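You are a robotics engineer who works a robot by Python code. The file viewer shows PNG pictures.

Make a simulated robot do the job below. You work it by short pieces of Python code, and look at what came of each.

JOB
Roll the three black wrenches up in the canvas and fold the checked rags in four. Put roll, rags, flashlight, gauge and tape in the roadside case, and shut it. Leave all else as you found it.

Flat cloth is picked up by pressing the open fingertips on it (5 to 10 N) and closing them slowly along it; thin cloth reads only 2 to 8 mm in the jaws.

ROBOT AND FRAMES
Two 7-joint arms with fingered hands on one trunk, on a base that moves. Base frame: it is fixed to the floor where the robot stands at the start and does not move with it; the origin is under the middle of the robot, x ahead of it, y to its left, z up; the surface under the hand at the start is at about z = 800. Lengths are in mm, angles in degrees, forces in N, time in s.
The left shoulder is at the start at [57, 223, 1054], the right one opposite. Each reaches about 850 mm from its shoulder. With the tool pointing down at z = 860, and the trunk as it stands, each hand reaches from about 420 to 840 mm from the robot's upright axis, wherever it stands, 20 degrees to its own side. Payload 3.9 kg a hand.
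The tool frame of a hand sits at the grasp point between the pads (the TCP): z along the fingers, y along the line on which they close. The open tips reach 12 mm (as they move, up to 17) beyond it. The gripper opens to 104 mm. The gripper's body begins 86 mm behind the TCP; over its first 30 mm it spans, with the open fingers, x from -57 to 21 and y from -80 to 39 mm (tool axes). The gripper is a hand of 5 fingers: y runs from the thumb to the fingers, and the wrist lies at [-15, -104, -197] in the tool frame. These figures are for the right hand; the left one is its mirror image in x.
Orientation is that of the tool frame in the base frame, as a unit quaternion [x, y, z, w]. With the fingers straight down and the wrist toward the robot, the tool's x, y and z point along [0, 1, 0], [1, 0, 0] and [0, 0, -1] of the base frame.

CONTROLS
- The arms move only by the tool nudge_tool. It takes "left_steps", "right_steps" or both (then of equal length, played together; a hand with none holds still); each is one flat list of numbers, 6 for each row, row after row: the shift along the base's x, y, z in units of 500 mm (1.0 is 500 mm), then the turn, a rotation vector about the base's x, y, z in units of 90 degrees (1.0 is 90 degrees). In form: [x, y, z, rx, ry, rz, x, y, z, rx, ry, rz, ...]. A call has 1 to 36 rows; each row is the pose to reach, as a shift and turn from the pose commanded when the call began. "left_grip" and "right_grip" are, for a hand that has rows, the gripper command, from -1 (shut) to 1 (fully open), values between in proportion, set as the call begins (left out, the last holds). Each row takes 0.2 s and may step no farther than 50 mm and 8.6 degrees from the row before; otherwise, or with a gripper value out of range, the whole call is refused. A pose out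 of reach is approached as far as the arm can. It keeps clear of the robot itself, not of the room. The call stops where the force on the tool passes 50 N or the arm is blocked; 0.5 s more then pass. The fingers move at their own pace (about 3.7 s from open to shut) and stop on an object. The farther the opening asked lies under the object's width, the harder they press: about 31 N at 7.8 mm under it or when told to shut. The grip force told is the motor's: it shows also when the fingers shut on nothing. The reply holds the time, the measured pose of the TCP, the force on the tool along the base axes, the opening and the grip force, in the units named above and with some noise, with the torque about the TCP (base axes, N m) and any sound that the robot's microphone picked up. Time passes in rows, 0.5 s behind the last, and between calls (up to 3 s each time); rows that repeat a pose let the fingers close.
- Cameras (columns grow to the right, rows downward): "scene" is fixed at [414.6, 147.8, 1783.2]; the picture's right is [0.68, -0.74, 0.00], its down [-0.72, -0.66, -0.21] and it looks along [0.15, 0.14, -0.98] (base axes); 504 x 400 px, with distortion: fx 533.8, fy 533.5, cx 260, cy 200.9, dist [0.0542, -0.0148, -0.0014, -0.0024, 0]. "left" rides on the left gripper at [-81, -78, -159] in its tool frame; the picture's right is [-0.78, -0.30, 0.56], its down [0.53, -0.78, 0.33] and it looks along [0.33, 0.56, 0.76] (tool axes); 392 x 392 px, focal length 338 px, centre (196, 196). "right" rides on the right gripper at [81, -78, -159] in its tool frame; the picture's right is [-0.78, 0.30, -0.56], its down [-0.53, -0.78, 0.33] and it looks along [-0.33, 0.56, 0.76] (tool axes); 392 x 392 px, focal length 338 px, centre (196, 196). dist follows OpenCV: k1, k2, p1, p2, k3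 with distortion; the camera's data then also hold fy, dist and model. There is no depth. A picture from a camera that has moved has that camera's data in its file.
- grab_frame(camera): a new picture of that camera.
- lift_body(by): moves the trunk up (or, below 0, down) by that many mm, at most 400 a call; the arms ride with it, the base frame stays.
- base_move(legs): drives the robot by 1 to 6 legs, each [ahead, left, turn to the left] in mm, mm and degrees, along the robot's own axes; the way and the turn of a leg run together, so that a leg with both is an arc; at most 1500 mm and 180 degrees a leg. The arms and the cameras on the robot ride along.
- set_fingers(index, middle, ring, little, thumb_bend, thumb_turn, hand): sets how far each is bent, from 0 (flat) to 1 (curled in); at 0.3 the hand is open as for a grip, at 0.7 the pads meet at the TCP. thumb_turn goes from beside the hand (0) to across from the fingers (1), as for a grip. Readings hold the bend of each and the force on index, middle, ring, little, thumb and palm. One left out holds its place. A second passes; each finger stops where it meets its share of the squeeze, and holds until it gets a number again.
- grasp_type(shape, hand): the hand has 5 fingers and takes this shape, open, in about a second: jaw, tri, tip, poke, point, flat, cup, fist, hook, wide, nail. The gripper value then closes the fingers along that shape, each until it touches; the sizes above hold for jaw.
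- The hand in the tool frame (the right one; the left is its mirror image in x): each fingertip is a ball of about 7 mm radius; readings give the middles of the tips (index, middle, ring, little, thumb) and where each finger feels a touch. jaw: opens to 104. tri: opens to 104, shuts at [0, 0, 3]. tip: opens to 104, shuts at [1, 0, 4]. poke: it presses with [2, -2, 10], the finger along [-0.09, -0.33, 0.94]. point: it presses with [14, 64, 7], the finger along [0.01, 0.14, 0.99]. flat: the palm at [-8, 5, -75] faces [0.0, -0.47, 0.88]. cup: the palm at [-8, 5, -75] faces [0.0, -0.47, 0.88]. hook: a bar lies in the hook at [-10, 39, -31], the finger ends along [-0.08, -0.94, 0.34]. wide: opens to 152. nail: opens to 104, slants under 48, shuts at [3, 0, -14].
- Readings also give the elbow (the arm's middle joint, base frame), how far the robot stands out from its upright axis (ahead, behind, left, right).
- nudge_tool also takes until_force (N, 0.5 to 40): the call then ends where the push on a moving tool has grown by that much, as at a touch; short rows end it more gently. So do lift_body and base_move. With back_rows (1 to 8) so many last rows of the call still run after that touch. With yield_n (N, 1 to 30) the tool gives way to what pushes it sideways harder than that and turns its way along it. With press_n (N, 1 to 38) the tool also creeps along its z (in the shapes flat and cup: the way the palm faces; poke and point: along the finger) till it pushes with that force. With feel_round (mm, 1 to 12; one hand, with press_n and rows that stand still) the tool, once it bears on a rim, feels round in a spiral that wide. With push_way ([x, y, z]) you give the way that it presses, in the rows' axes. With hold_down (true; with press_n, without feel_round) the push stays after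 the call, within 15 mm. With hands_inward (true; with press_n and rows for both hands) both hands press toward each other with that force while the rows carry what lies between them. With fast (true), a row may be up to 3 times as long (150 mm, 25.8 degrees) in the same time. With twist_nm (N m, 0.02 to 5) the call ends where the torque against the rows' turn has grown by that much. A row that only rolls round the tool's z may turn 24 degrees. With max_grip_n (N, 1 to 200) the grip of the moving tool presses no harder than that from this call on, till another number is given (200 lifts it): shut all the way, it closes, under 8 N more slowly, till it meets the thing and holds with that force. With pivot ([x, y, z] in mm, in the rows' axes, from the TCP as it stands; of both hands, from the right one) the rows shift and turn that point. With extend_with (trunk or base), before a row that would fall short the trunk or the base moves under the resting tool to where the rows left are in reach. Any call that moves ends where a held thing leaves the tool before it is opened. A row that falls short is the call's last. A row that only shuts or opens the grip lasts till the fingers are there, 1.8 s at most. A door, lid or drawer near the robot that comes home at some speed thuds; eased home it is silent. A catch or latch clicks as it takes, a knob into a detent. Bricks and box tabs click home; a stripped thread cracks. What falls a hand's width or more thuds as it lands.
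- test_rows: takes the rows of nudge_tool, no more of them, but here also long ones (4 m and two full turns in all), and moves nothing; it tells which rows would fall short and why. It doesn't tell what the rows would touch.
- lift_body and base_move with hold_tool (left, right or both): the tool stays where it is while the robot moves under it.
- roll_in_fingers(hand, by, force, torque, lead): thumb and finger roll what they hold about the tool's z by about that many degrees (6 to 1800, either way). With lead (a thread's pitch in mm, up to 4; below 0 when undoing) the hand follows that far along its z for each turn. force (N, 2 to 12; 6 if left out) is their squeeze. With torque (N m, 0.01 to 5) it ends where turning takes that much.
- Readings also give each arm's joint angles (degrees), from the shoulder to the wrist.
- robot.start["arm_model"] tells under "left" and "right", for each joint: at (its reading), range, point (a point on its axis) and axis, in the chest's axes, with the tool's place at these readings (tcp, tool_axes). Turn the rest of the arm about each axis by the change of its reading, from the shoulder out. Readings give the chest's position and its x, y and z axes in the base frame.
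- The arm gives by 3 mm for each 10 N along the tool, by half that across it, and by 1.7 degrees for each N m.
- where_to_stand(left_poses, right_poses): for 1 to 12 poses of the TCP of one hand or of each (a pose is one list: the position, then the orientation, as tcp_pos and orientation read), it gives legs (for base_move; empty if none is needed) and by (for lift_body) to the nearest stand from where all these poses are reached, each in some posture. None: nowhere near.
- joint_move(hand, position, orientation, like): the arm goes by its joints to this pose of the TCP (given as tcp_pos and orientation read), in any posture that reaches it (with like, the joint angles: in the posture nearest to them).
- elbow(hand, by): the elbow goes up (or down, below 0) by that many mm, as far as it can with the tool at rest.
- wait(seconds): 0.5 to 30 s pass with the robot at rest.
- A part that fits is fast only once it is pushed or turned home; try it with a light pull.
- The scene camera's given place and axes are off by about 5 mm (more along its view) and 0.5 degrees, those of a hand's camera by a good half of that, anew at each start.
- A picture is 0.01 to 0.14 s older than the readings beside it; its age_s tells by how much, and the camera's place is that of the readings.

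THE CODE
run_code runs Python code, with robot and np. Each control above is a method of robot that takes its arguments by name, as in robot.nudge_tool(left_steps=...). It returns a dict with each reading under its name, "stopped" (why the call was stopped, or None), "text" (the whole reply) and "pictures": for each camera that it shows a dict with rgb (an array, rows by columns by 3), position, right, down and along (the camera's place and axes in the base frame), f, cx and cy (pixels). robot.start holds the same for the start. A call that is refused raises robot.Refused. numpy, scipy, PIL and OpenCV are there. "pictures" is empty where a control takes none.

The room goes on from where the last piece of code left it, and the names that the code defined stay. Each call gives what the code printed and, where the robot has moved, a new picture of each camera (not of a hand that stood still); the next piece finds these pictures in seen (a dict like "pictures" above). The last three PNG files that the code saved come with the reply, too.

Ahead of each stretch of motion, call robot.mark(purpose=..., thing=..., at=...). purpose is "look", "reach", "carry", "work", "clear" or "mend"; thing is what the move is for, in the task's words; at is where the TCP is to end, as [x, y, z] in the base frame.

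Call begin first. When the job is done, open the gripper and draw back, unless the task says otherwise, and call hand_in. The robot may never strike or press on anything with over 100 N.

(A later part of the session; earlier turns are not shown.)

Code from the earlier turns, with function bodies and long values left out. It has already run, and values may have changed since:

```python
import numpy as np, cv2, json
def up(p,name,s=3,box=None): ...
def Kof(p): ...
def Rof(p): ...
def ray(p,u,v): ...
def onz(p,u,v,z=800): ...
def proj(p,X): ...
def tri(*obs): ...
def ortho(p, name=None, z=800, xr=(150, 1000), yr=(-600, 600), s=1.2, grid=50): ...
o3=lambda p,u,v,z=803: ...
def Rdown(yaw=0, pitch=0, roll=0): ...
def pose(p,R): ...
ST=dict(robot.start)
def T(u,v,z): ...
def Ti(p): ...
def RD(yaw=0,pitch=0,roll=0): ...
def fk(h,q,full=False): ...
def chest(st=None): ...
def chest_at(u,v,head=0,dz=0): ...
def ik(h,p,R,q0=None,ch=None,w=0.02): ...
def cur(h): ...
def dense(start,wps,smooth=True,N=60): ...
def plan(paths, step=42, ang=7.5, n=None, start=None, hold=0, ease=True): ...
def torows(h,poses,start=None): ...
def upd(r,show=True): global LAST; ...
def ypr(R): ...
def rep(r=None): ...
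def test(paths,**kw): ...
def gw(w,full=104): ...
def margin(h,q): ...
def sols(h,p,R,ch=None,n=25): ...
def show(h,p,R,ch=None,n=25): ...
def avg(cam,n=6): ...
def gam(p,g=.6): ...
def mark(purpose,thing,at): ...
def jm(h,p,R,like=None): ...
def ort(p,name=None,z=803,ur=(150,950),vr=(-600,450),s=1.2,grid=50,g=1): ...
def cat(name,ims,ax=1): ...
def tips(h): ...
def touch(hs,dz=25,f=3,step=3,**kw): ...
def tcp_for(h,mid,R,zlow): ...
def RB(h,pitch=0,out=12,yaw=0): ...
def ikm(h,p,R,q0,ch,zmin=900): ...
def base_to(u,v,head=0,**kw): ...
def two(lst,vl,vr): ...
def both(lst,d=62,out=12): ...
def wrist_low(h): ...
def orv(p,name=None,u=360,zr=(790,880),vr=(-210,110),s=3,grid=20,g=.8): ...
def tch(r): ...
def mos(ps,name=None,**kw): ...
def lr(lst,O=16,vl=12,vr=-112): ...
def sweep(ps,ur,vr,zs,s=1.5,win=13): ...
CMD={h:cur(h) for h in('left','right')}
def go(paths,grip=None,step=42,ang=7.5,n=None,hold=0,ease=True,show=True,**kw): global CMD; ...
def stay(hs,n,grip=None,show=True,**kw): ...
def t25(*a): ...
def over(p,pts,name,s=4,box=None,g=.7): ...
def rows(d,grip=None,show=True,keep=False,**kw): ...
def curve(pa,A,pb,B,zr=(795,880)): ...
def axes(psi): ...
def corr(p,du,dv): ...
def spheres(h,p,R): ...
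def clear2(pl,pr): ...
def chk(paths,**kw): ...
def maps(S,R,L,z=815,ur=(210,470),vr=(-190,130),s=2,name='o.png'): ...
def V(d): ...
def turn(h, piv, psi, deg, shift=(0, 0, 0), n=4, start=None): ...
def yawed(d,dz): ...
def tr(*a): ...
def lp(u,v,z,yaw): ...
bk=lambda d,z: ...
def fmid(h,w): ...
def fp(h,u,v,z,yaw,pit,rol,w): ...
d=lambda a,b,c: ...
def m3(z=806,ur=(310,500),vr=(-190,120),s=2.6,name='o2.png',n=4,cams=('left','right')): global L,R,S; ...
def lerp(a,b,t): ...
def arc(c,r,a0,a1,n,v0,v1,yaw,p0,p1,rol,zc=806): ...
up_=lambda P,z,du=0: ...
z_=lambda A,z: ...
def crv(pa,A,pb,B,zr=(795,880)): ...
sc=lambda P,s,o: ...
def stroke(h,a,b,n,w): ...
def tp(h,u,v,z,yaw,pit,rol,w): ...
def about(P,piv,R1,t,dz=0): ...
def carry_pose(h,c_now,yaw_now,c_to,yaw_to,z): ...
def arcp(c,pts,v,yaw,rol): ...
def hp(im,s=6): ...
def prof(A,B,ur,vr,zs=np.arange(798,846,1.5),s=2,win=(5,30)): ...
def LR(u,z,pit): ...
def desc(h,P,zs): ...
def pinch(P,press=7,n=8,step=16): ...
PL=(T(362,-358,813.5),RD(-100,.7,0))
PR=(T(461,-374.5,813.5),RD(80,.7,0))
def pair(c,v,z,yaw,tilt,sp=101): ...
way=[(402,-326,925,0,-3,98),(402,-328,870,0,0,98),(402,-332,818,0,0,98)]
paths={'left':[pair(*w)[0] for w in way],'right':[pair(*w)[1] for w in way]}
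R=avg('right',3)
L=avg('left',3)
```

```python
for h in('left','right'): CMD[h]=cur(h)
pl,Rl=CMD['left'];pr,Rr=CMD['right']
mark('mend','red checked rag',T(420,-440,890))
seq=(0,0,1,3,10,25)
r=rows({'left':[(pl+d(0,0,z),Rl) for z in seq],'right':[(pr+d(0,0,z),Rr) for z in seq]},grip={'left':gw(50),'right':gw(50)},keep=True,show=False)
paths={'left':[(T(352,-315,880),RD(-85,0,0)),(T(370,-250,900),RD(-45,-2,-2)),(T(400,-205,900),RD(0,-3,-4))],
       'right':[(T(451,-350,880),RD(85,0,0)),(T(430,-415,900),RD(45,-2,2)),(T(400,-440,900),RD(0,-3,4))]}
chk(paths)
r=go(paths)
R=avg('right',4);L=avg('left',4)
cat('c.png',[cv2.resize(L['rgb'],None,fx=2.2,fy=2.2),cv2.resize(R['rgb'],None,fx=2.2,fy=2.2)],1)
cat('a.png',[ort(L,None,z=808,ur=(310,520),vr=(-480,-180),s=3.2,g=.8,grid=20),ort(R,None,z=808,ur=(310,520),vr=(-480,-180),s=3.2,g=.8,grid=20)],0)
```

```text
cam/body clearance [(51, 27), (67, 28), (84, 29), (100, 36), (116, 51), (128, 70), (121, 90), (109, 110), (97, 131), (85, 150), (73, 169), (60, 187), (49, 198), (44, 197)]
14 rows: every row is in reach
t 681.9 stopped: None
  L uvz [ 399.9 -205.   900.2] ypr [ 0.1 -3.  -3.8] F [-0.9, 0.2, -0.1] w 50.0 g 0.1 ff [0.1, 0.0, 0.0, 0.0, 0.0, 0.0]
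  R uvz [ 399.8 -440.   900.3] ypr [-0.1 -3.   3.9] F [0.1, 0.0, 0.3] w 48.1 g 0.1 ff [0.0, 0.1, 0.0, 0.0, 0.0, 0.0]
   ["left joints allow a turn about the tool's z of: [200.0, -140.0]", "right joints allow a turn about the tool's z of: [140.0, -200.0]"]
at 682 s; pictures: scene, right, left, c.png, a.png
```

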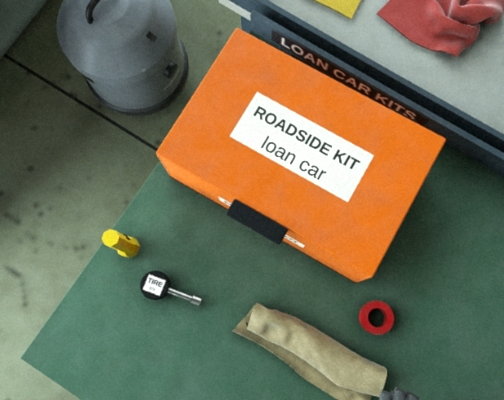

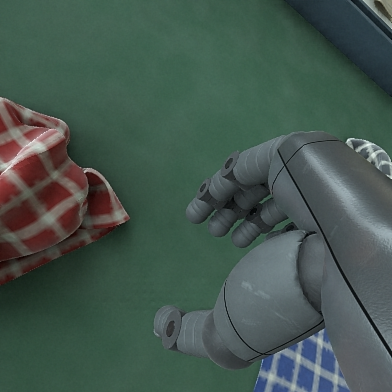

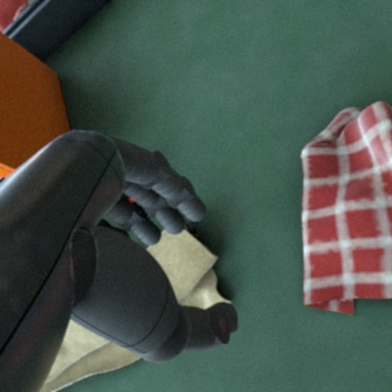

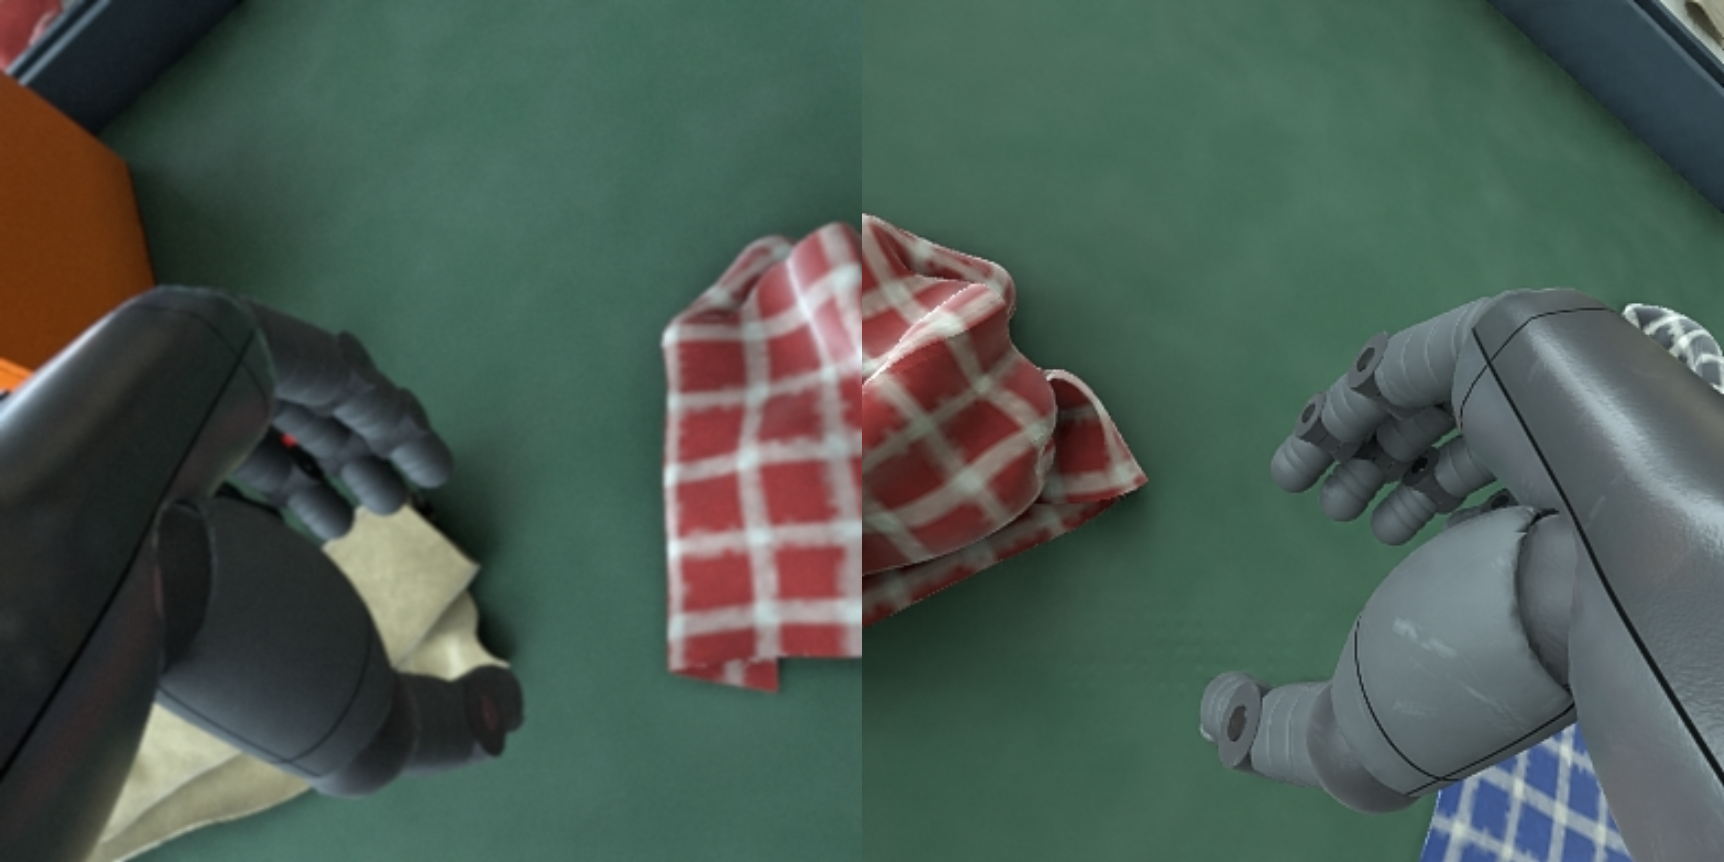

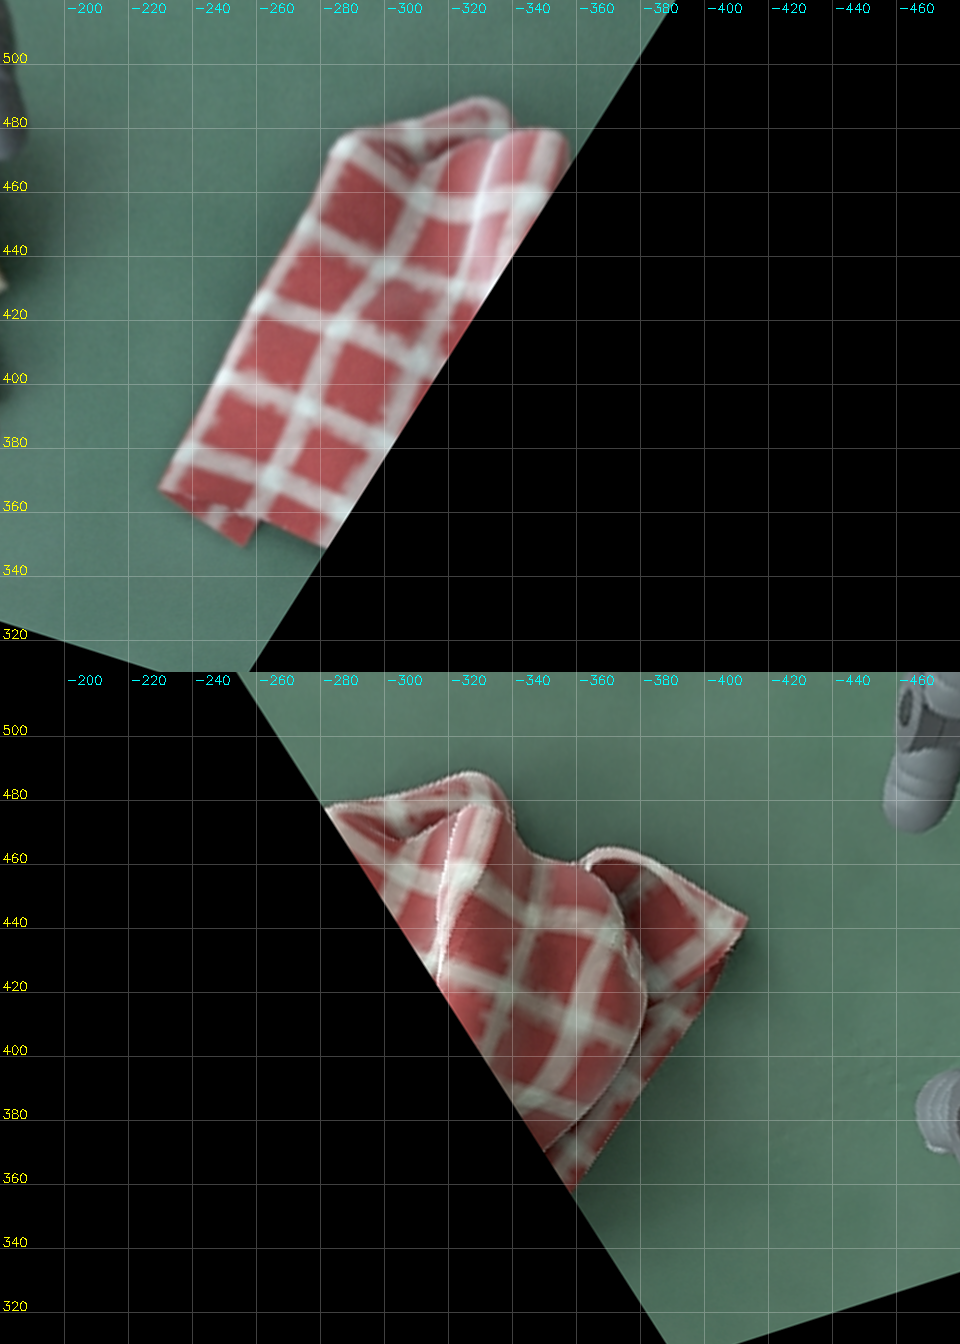

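```python
for h in('left','right'): CMD[h]=cur(h)
paths={'left':[(T(415,-180,905),RD(0,-3,-8))],'right':[(T(440,-398,850),RD(-18,0,7))]}
chk(paths)
mark('mend','red checked rag',T(440,-398,815))
r=go(paths,grip={'right':gw(36),'left':gw(40)},step=20)
R=avg('right',4);L=avg('left',4)
cat('c.png',[cv2.resize(L['rgb'],None,fx=2.2,fy=2.2),cv2.resize(R['rgb'],None,fx=2.2,fy=2.2)],1)
ort(R,'a.png',z=806,ur=(350,510),vr=(-440,-270),s=5,g=.7,grid=10);print(tips('right').round(1))
```

```text
cam/body clearance [(40, 189), (44, 182), (54, 174)]
3 rows: every row is in reach
t 683.9 stopped: None
  L uvz [ 415.5 -180.1  904.9] ypr [ 0.1 -3.3 -7.9] F [-0.9, 0.5, -0.2] w 39.5 g 0.1 ff [0.0, 0.0, 0.1, 0.0, 0.0, 0.0]
  R uvz [ 440.2 -398.5  849.7] ypr [-17.6   0.1   6.8] F [-0.1, -0.1, 0.4] w 35.3 g 0.1 ff [0.1, 0.0, 0.0, 0.1, 0.0, 0.0]
   ["left joints allow a turn about the tool's z of: [180.0, -150.0]", "right joints allow a turn about the tool's z of: [110.0, -60.0]"]
[[ 465.4 -400.3  846. ]
 [ 461.2 -416.2  844.7]
 [ 457.  -432.6  847.1]
 [ 454.4 -449.2  856.9]
 [ 415.7 -389.8  846.8]]
at 684 s; pictures: scene, right, left, c.png, a.png
```

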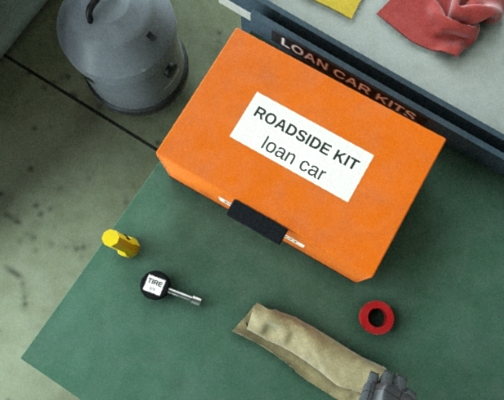

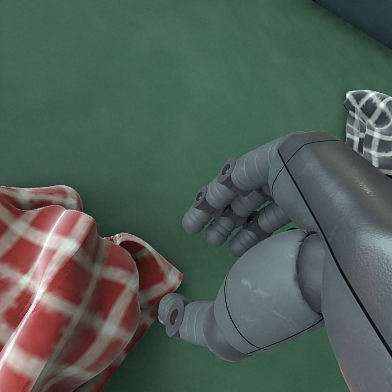

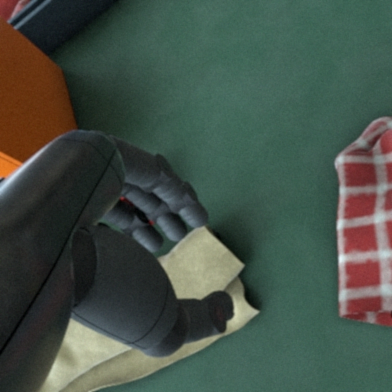

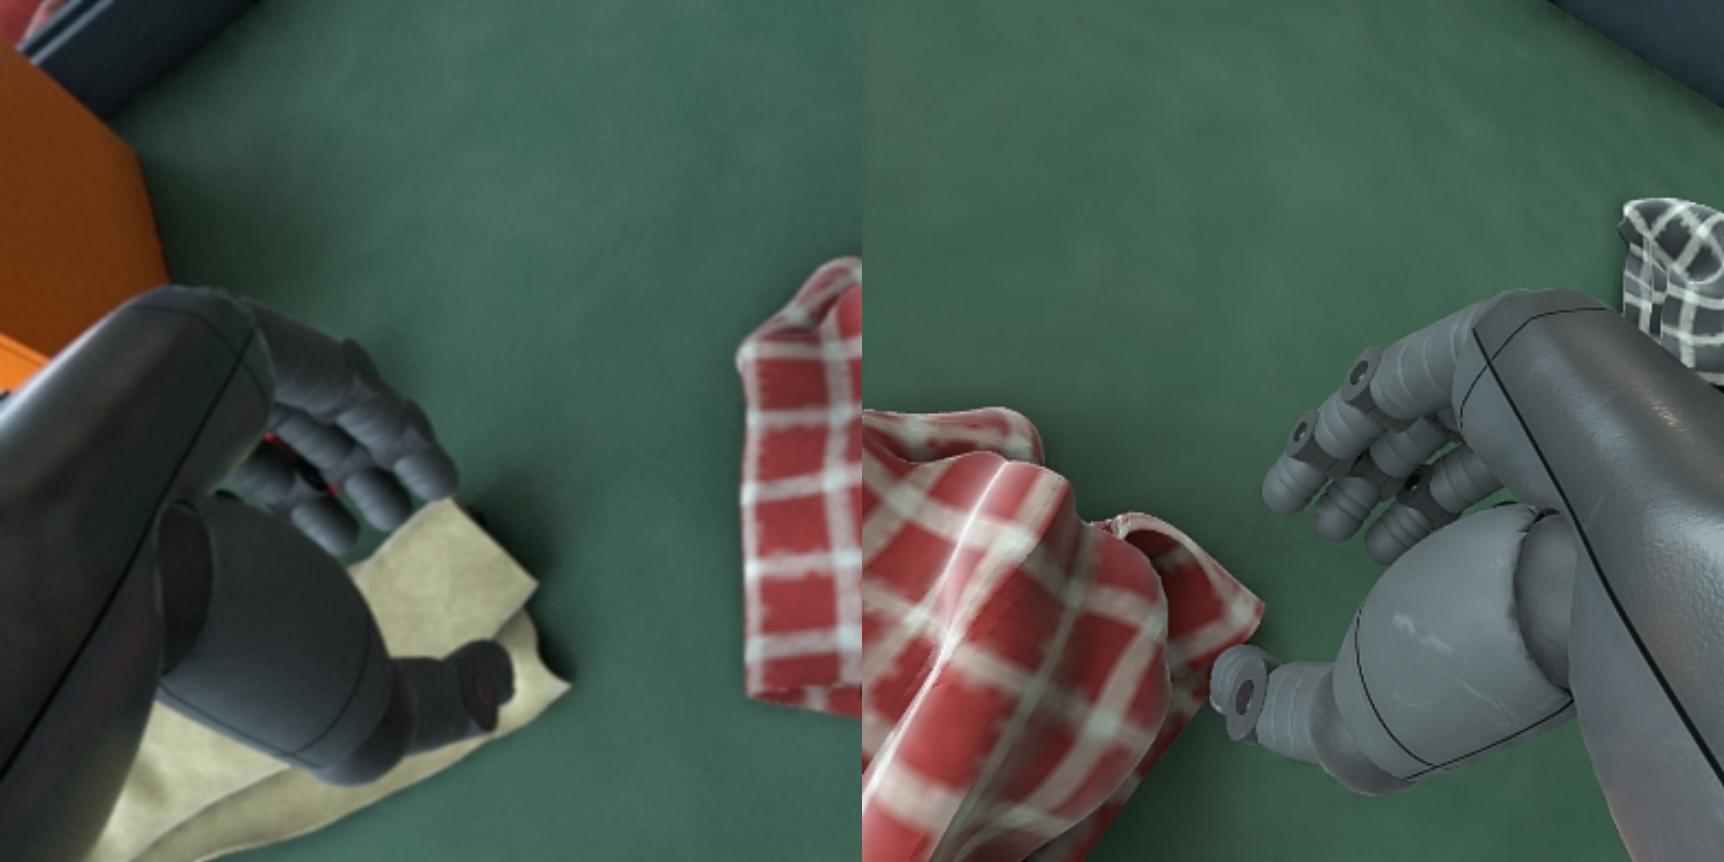

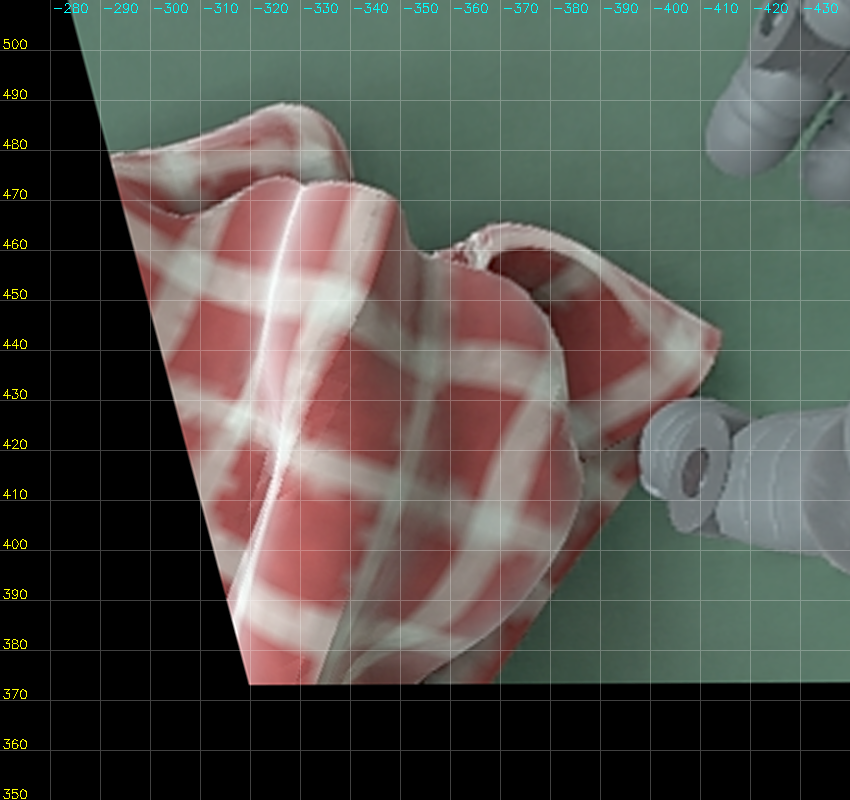

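```python
def epinch(P,shift,press=6,n=7,step=14):
    # P: {hand:pose}; shift: {hand: base vector} the hand moves while closing so that one side stays put
    hs=list(P)
    r=go({h:[P[h]] for h in hs},step=step,show=False)
    r=stay(hs,2,None,press_n=press,show=False)
    for h in hs: print(h,tips(h)[[0,1,4]].round(1).tolist());CMD[h]=cur(h)
    w=max(ST[h+'_width'] for h in hs);m=max(int(round(w/5.6)),3);ks=[min(1,(i+1)/m) for i in range(m+2)]
    return rows({h:[(CMD[h][0]+shift[h]*k,CMD[h][1]) for k in ks] for h in hs},grip={h:-1 for h in hs},keep=True,press_n=press,max_grip_n=200)
PR=tp('right',419,-391,811,-8,2,6,35)
mark('mend','red checked rag',PR[0])
r=epinch({'right':PR},{'right':d(-15,2,0)})
print(tips('right').round(1))
R=avg('right',3);up(R,'r0.png',2.2)
CMD['right']=cur('right');p,R_=CMD['right']
r=go({'right':[(p+d(4,-12,14),R_),(p+d(18,-50,22),RD(-4,0,5))]},step=16)
R=avg('right',4);up(R,'r.png',2.2)
```

```text
right [[469.1, -392.2, 809.9], [467.6, -408.7, 808.8], [417.5, -390.7, 809.6]]
t 688.2 stopped: None
  L uvz [ 414.9 -180.5  905.4] ypr [ 0.1 -3.3 -7.9] F [-0.8, 0.7, 0.0] w 39.5 g 0.0 ff [0.0, 0.0, 0.0, 0.0, 0.0, 0.0]
  R uvz [ 429.8 -392.1  814.8] ypr [-8.1  1.9  6.4] F [0.1, 0.9, 7.8] w 0.0 g 30.5 ff [0.1, 0.0, 0.0, 0.0, 0.0, 0.0]
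   ["right joints allow a turn about the tool's z of: [130.0, -50.0]"]
[[ 430.7 -385.9  812.4]
 [ 430.5 -402.   809.4]
 [ 426.1 -418.5  810.8]
 [ 425.6 -436.   822.7]
 [ 420.1 -390.7  811.3]]
t 690.0 stopped: None
  L uvz [ 415.3 -180.7  905.2] ypr [ 0.1 -3.3 -7.9] F [-1.0, 0.4, 0.1] w 39.5 g 0.0 ff [0.0, 0.0, 0.0, 0.1, 0.0, 0.0]
  R uvz [ 446.8 -442.9  832.8] ypr [-4.4 -0.2  4.8] F [-0.1, 0.0, 0.3] w 0.0 g 14.2 ff [0.0, 0.0, 0.0, 0.0, 0.0, 0.1]
   ["right joints allow a turn about the tool's z of: [130.0, -40.0]"]
at 690 s; pictures: scene, right, r0.png, r.png
```

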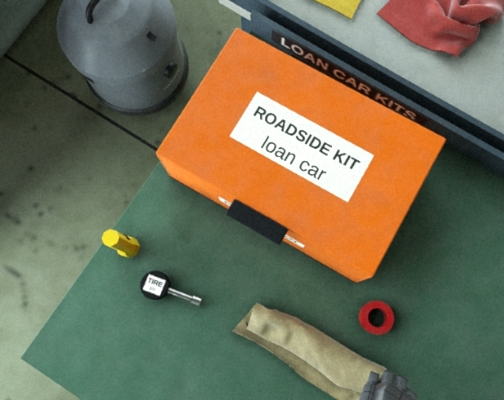

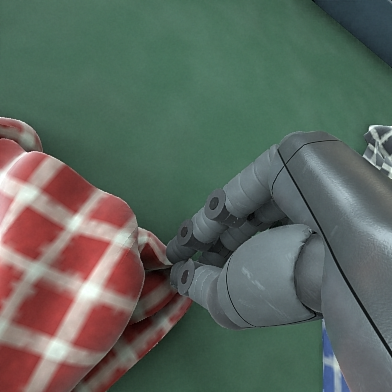

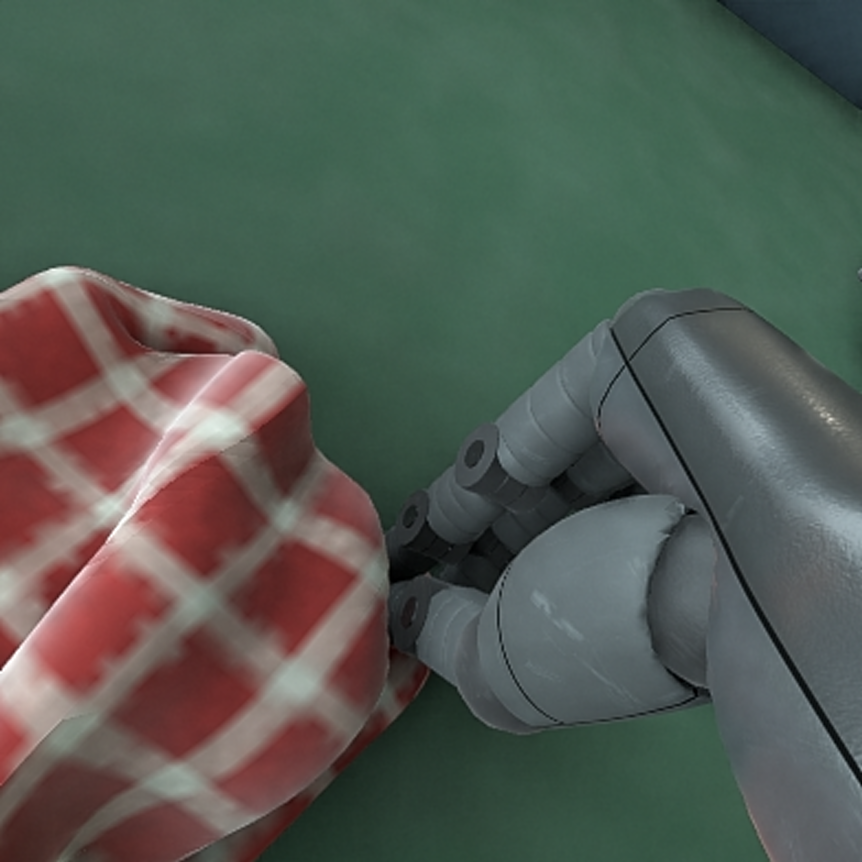

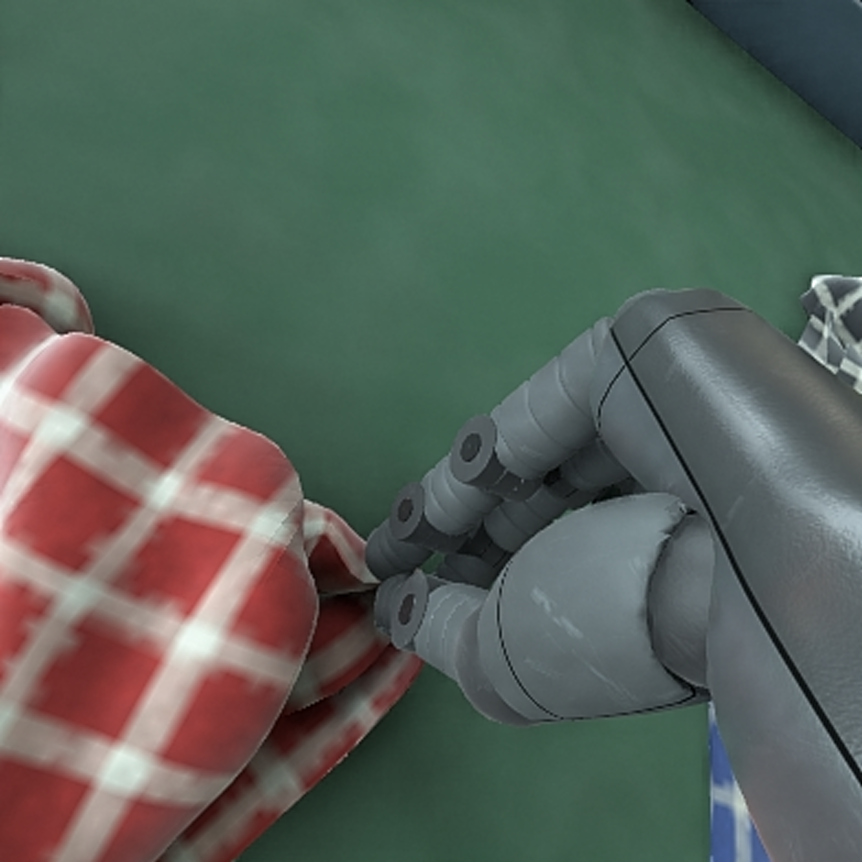

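```python
paths={'left':[(T(430,-215,900),RD(0,-3,-7)),(T(440,-270,890),RD(0,-2,-7))],'right':[(T(452,-455,890),RD(0,-2,6)),(T(455,-500,905),RD(0,-3,7))]}
chk(paths)
r=go(paths,step=18)
R=avg('right',3);L=avg('left',3)
cat('c.png',[cv2.resize(L['rgb'],None,fx=2.2,fy=2.2),cv2.resize(R['rgb'],None,fx=2.2,fy=2.2)],1)
cat('a.png',[ort(L,None,z=808,ur=(330,520),vr=(-540,-260),s=3.2,g=.8,grid=20),ort(R,None,z=808,ur=(330,520),vr=(-540,-260),s=3.2,g=.8,grid=20)],0)
```

```text
cam/body clearance [(78, 223), (60, 208), (59, 205)]
3 rows: every row is in reach
t 692.6 stopped: None
  L uvz [ 439.4 -271.   890. ] ypr [-0.1 -1.9 -6.8] F [-1.1, 0.7, -0.4] w 39.5 g 0.2 ff [0.0, 0.0, 0.0, 0.0, 0.0, 0.0]
  R uvz [ 454.9 -500.2  904.8] ypr [ 0.1 -2.7  6.8] F [0.3, -0.2, 0.2] w 0.0 g 13.6 ff [0.1, 0.1, 0.0, 0.1, 0.0, 0.1]
   ["left joints allow a turn about the tool's z of: [150.0, -140.0]", "right joints allow a turn about the tool's z of: [120.0, -130.0]"]
at 693 s; pictures: scene, right, left, c.png, a.png
```

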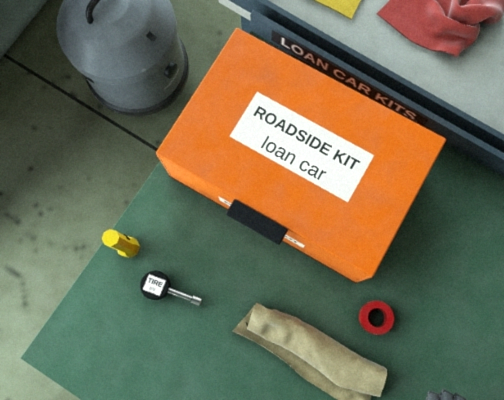

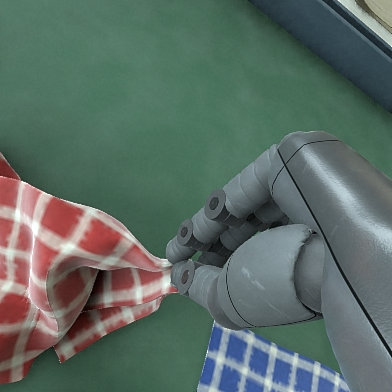

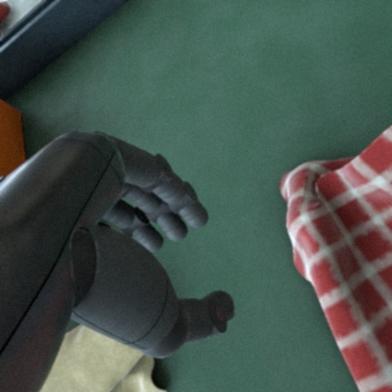

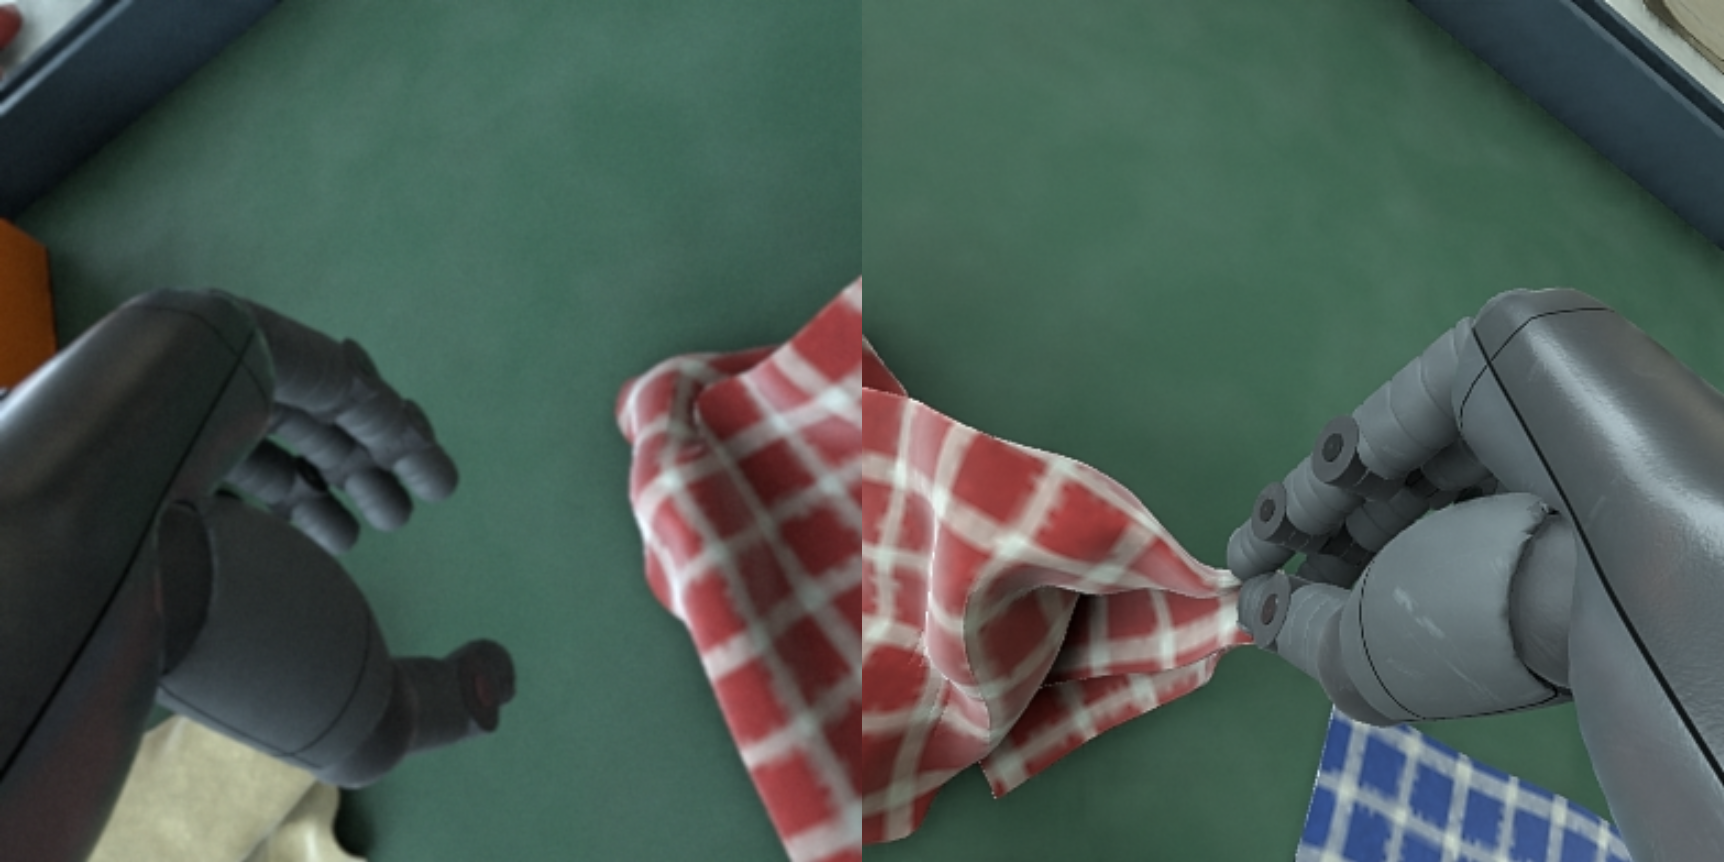

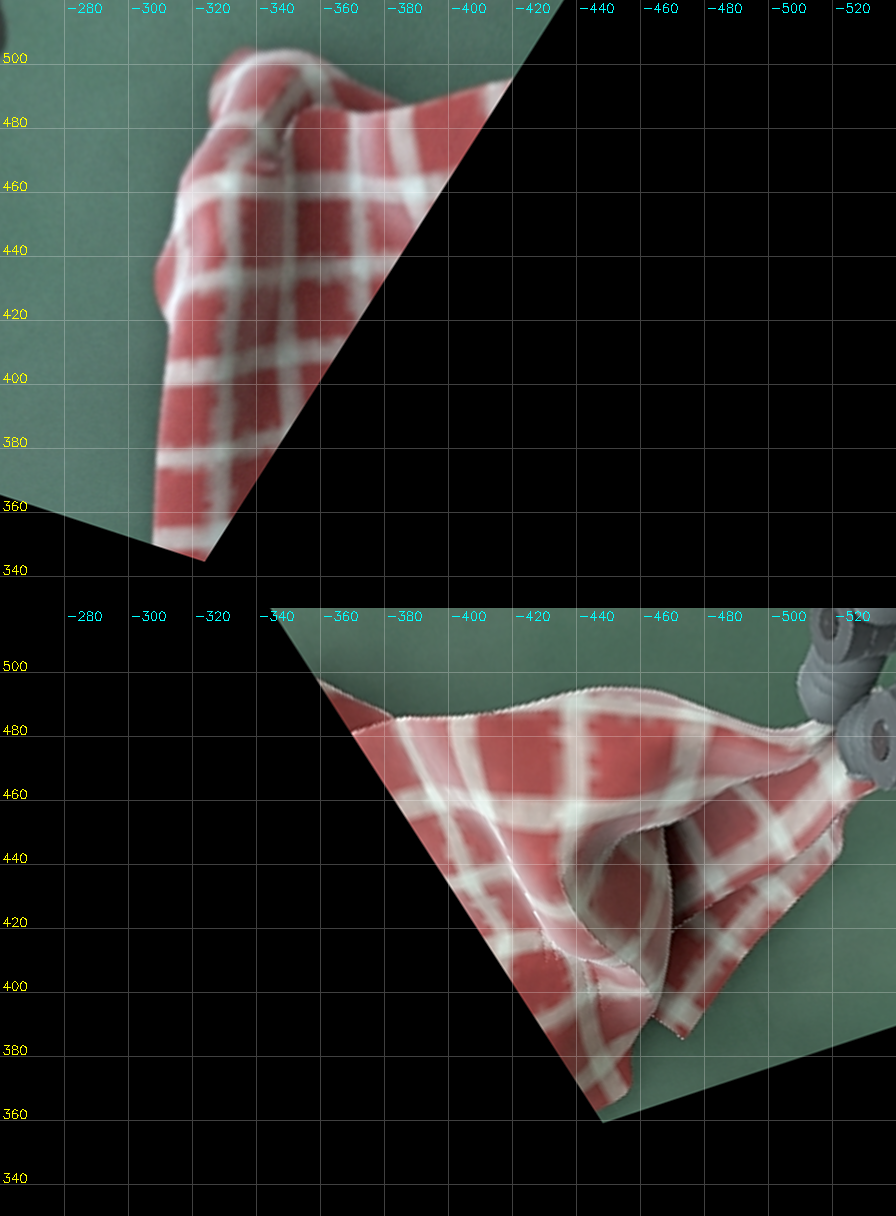

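```python
paths={'left':[(T(420,-190,900),RD(0,-3,-7)),(T(400,-110,900),RD(0,-3,-7))],'right':[(T(458,-450,1000),RD(0,-3,5)),(T(462,-345,1125),RD(0,-3,3))]}
chk(paths)
mark('mend','red checked rag',paths['right'][-1][0])
r=go(paths,step=30,hold=2)
R=avg('right',3);L=avg('left',3);S=avg('scene',2)
cat('c.png',[cv2.resize(L['rgb'],None,fx=2.2,fy=2.2),cv2.resize(R['rgb'],None,fx=2.2,fy=2.2)],1)
```

```text
cam/body clearance [(71, 213), (93, 228), (114, 236), (135, 242), (155, 247), (174, 251), (177, 247), (177, 244)]
8 rows: every row is in reach
t 696.4 stopped: None
  L uvz [ 400.5 -109.2  899.4] ypr [ 0.1 -3.  -7. ] F [-1.2, 0.2, 0.1] w 39.7 g 0.0 ff [0.0, 0.0, 0.0, 0.1, 0.0, 0.0]
  R uvz [ 461.5 -345.  1125.4] ypr [ 0.  -3.1  3. ] F [0.0, -0.2, 0.2] w 0.0 g 13.5 ff [0.0, 0.0, 0.1, 0.0, 0.0, 0.0]
   ["left joints allow a turn about the tool's z of: [180.0, -160.0]", "right joints allow a turn about the tool's z of: [40.0, -80.0]"]
at 699 s; pictures: scene, right, left, c.png
```

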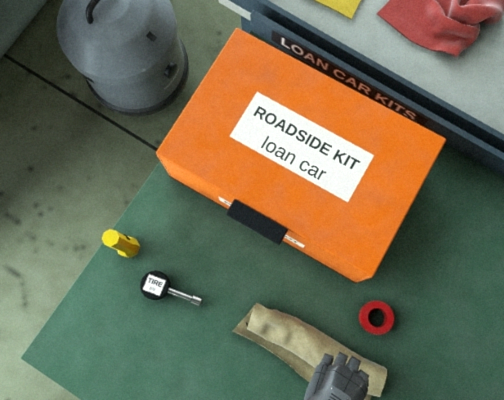

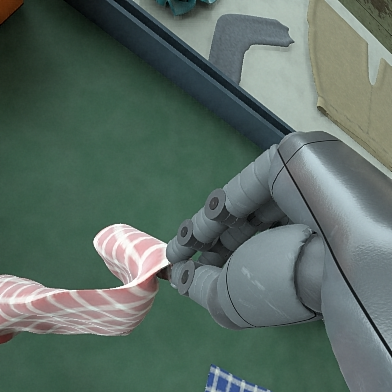

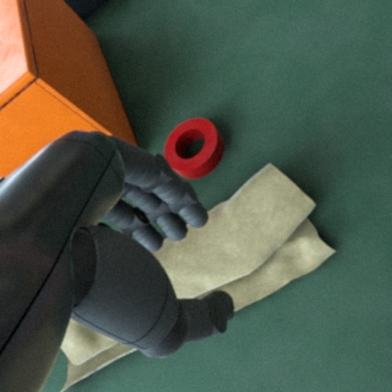

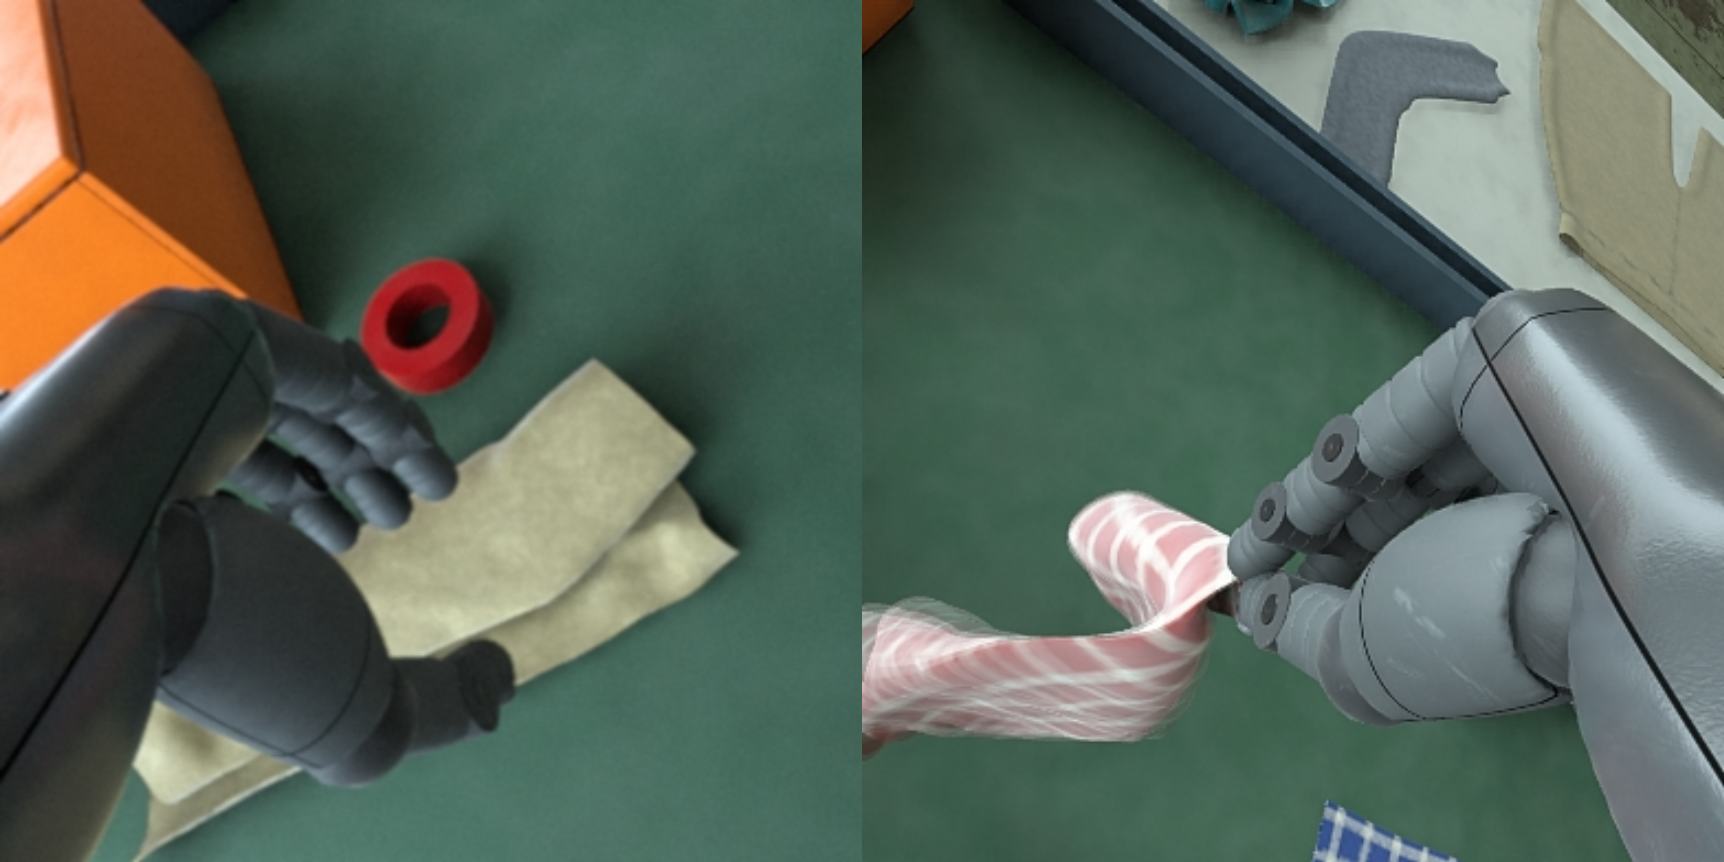

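```python
R=avg('right',4);S=avg('scene',2)
up(gam(R,.9),'r.png',5,(0,190,200,392))
print(Ti(R['position']))
for px in((0,280),(0,338),(20,276),(60,290),(95,240),(117,223),(130,334),(156,280)):
    print(px,[Ti(onz(R,*px,z))[:2].round(0).tolist() for z in(820,880,950,1020)])
```

```text
[ 393.1 -273.4 1291.7]
(0, 280) [[444.0, -255.0], [438.0, -258.0], [430.0, -260.0], [423.0, -263.0]]
(0, 338) [[390.0, -291.0], [390.0, -288.0], [391.0, -286.0], [391.0, -283.0]]
(20, 276) [[458.0, -272.0], [450.0, -272.0], [440.0, -272.0], [430.0, -273.0]]
(60, 290) [[463.0, -322.0], [454.0, -316.0], [444.0, -309.0], [433.0, -301.0]]
(95, 240) [[542.0, -330.0], [523.0, -323.0], [501.0, -314.0], [479.0, -306.0]]
(117, 223) [[579.0, -346.0], [556.0, -336.0], [528.0, -326.0], [500.0, -315.0]]
(130, 334) [[451.0, -432.0], [444.0, -412.0], [435.0, -388.0], [427.0, -365.0]]
(156, 280) [[532.0, -436.0], [515.0, -415.0], [494.0, -391.0], [473.0, -367.0]]
at 700 s; pictures: r.png
```

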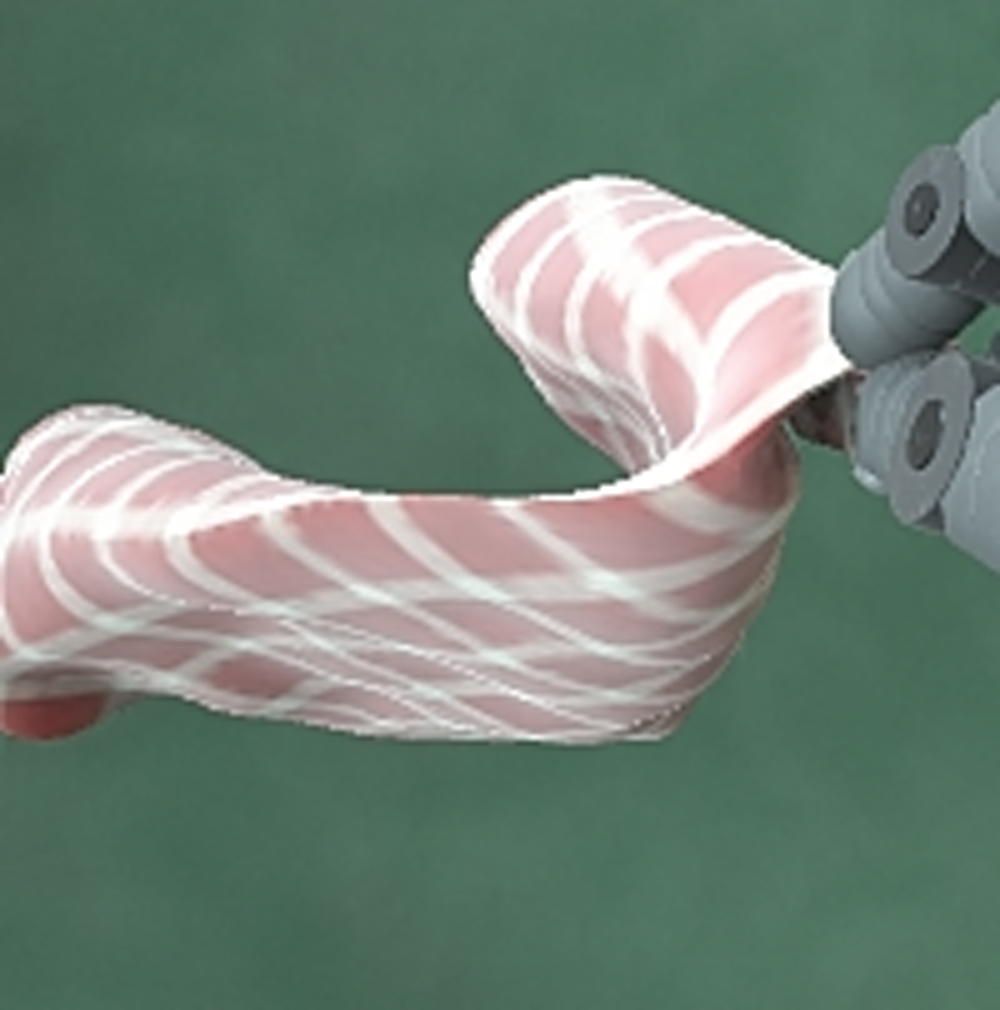

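```python
for h in('left','right'): CMD[h]=cur(h)
paths={'right':[(T(478,-305,1122),RD(0,-3,3)),(T(486,-345,1075),RD(0,-3,4)),(T(495,-440,965),RD(0,-3,5)),(T(503,-545,858),RD(0,-3,6))]}
chk(paths,step=34)
mark('mend','red checked rag',paths['right'][-1][0])
r=go(paths,step=34)
paths={'left':[(T(470,-265,905),RD(0,-3,-5))]}
chk(paths)
r=go(paths)
R=avg('right',3);L=avg('left',3)
cat('c.png',[cv2.resize(L['rgb'],None,fx=2.2,fy=2.2),cv2.resize(R['rgb'],None,fx=2.2,fy=2.2)],1)
cat('a.png',[ort(L,None,z=808,ur=(380,620),vr=(-580,-220),s=2.6,g=.8,grid=20),ort(R,None,z=808,ur=(380,620),vr=(-580,-220),s=2.6,g=.8,grid=20)],0)
```

```text
cam/body clearance [(165, 230), (157, 221), (168, 231), (165, 242), (161, 256), (163, 273), (170, 293), (182, 312), (199, 333), (220, 357), (243, 379), (268, 401), (279, 411)]
13 rows: every row is in reach
t 703.9 stopped: None
  L uvz [ 400.6 -109.5  899.6] ypr [ 0.1 -3.  -7. ] F [-0.8, 0.2, 0.1] w 39.7 g 0.1 ff [0.1, 0.1, 0.0, 0.1, 0.0, 0.0]
  R uvz [ 502.8 -544.7  857.9] ypr [ 0.2 -3.   5.9] F [0.1, -0.2, 0.3] w 0.0 g 13.9 ff [0.1, 0.0, 0.0, 0.0, 0.0, 0.0]
   ["right joints allow a turn about the tool's z of: [110.0, -100.0]"]
cam/body clearance [(257, 391), (223, 359), (188, 328), (154, 297), (121, 266), (108, 254)]
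6 rows: every row is in reach
t 705.6 stopped: None
  L uvz [ 469.4 -265.8  905.2] ypr [-0.  -2.9 -5.3] F [-1.0, 0.3, 0.2] w 39.7 g 0.0 ff [0.0, 0.1, 0.0, 0.0, 0.0, 0.0]
  R uvz [ 503.2 -545.   856.9] ypr [ 0.2 -3.   6. ] F [0.5, 0.3, 0.5] w 0.0 g 14.4 ff [0.0, 0.0, 0.1, 0.0, 0.0, 0.1]
   ["left joints allow a turn about the tool's z of: [120.0, -110.0]"]
at 706 s; pictures: scene, right, left, c.png, a.png
```

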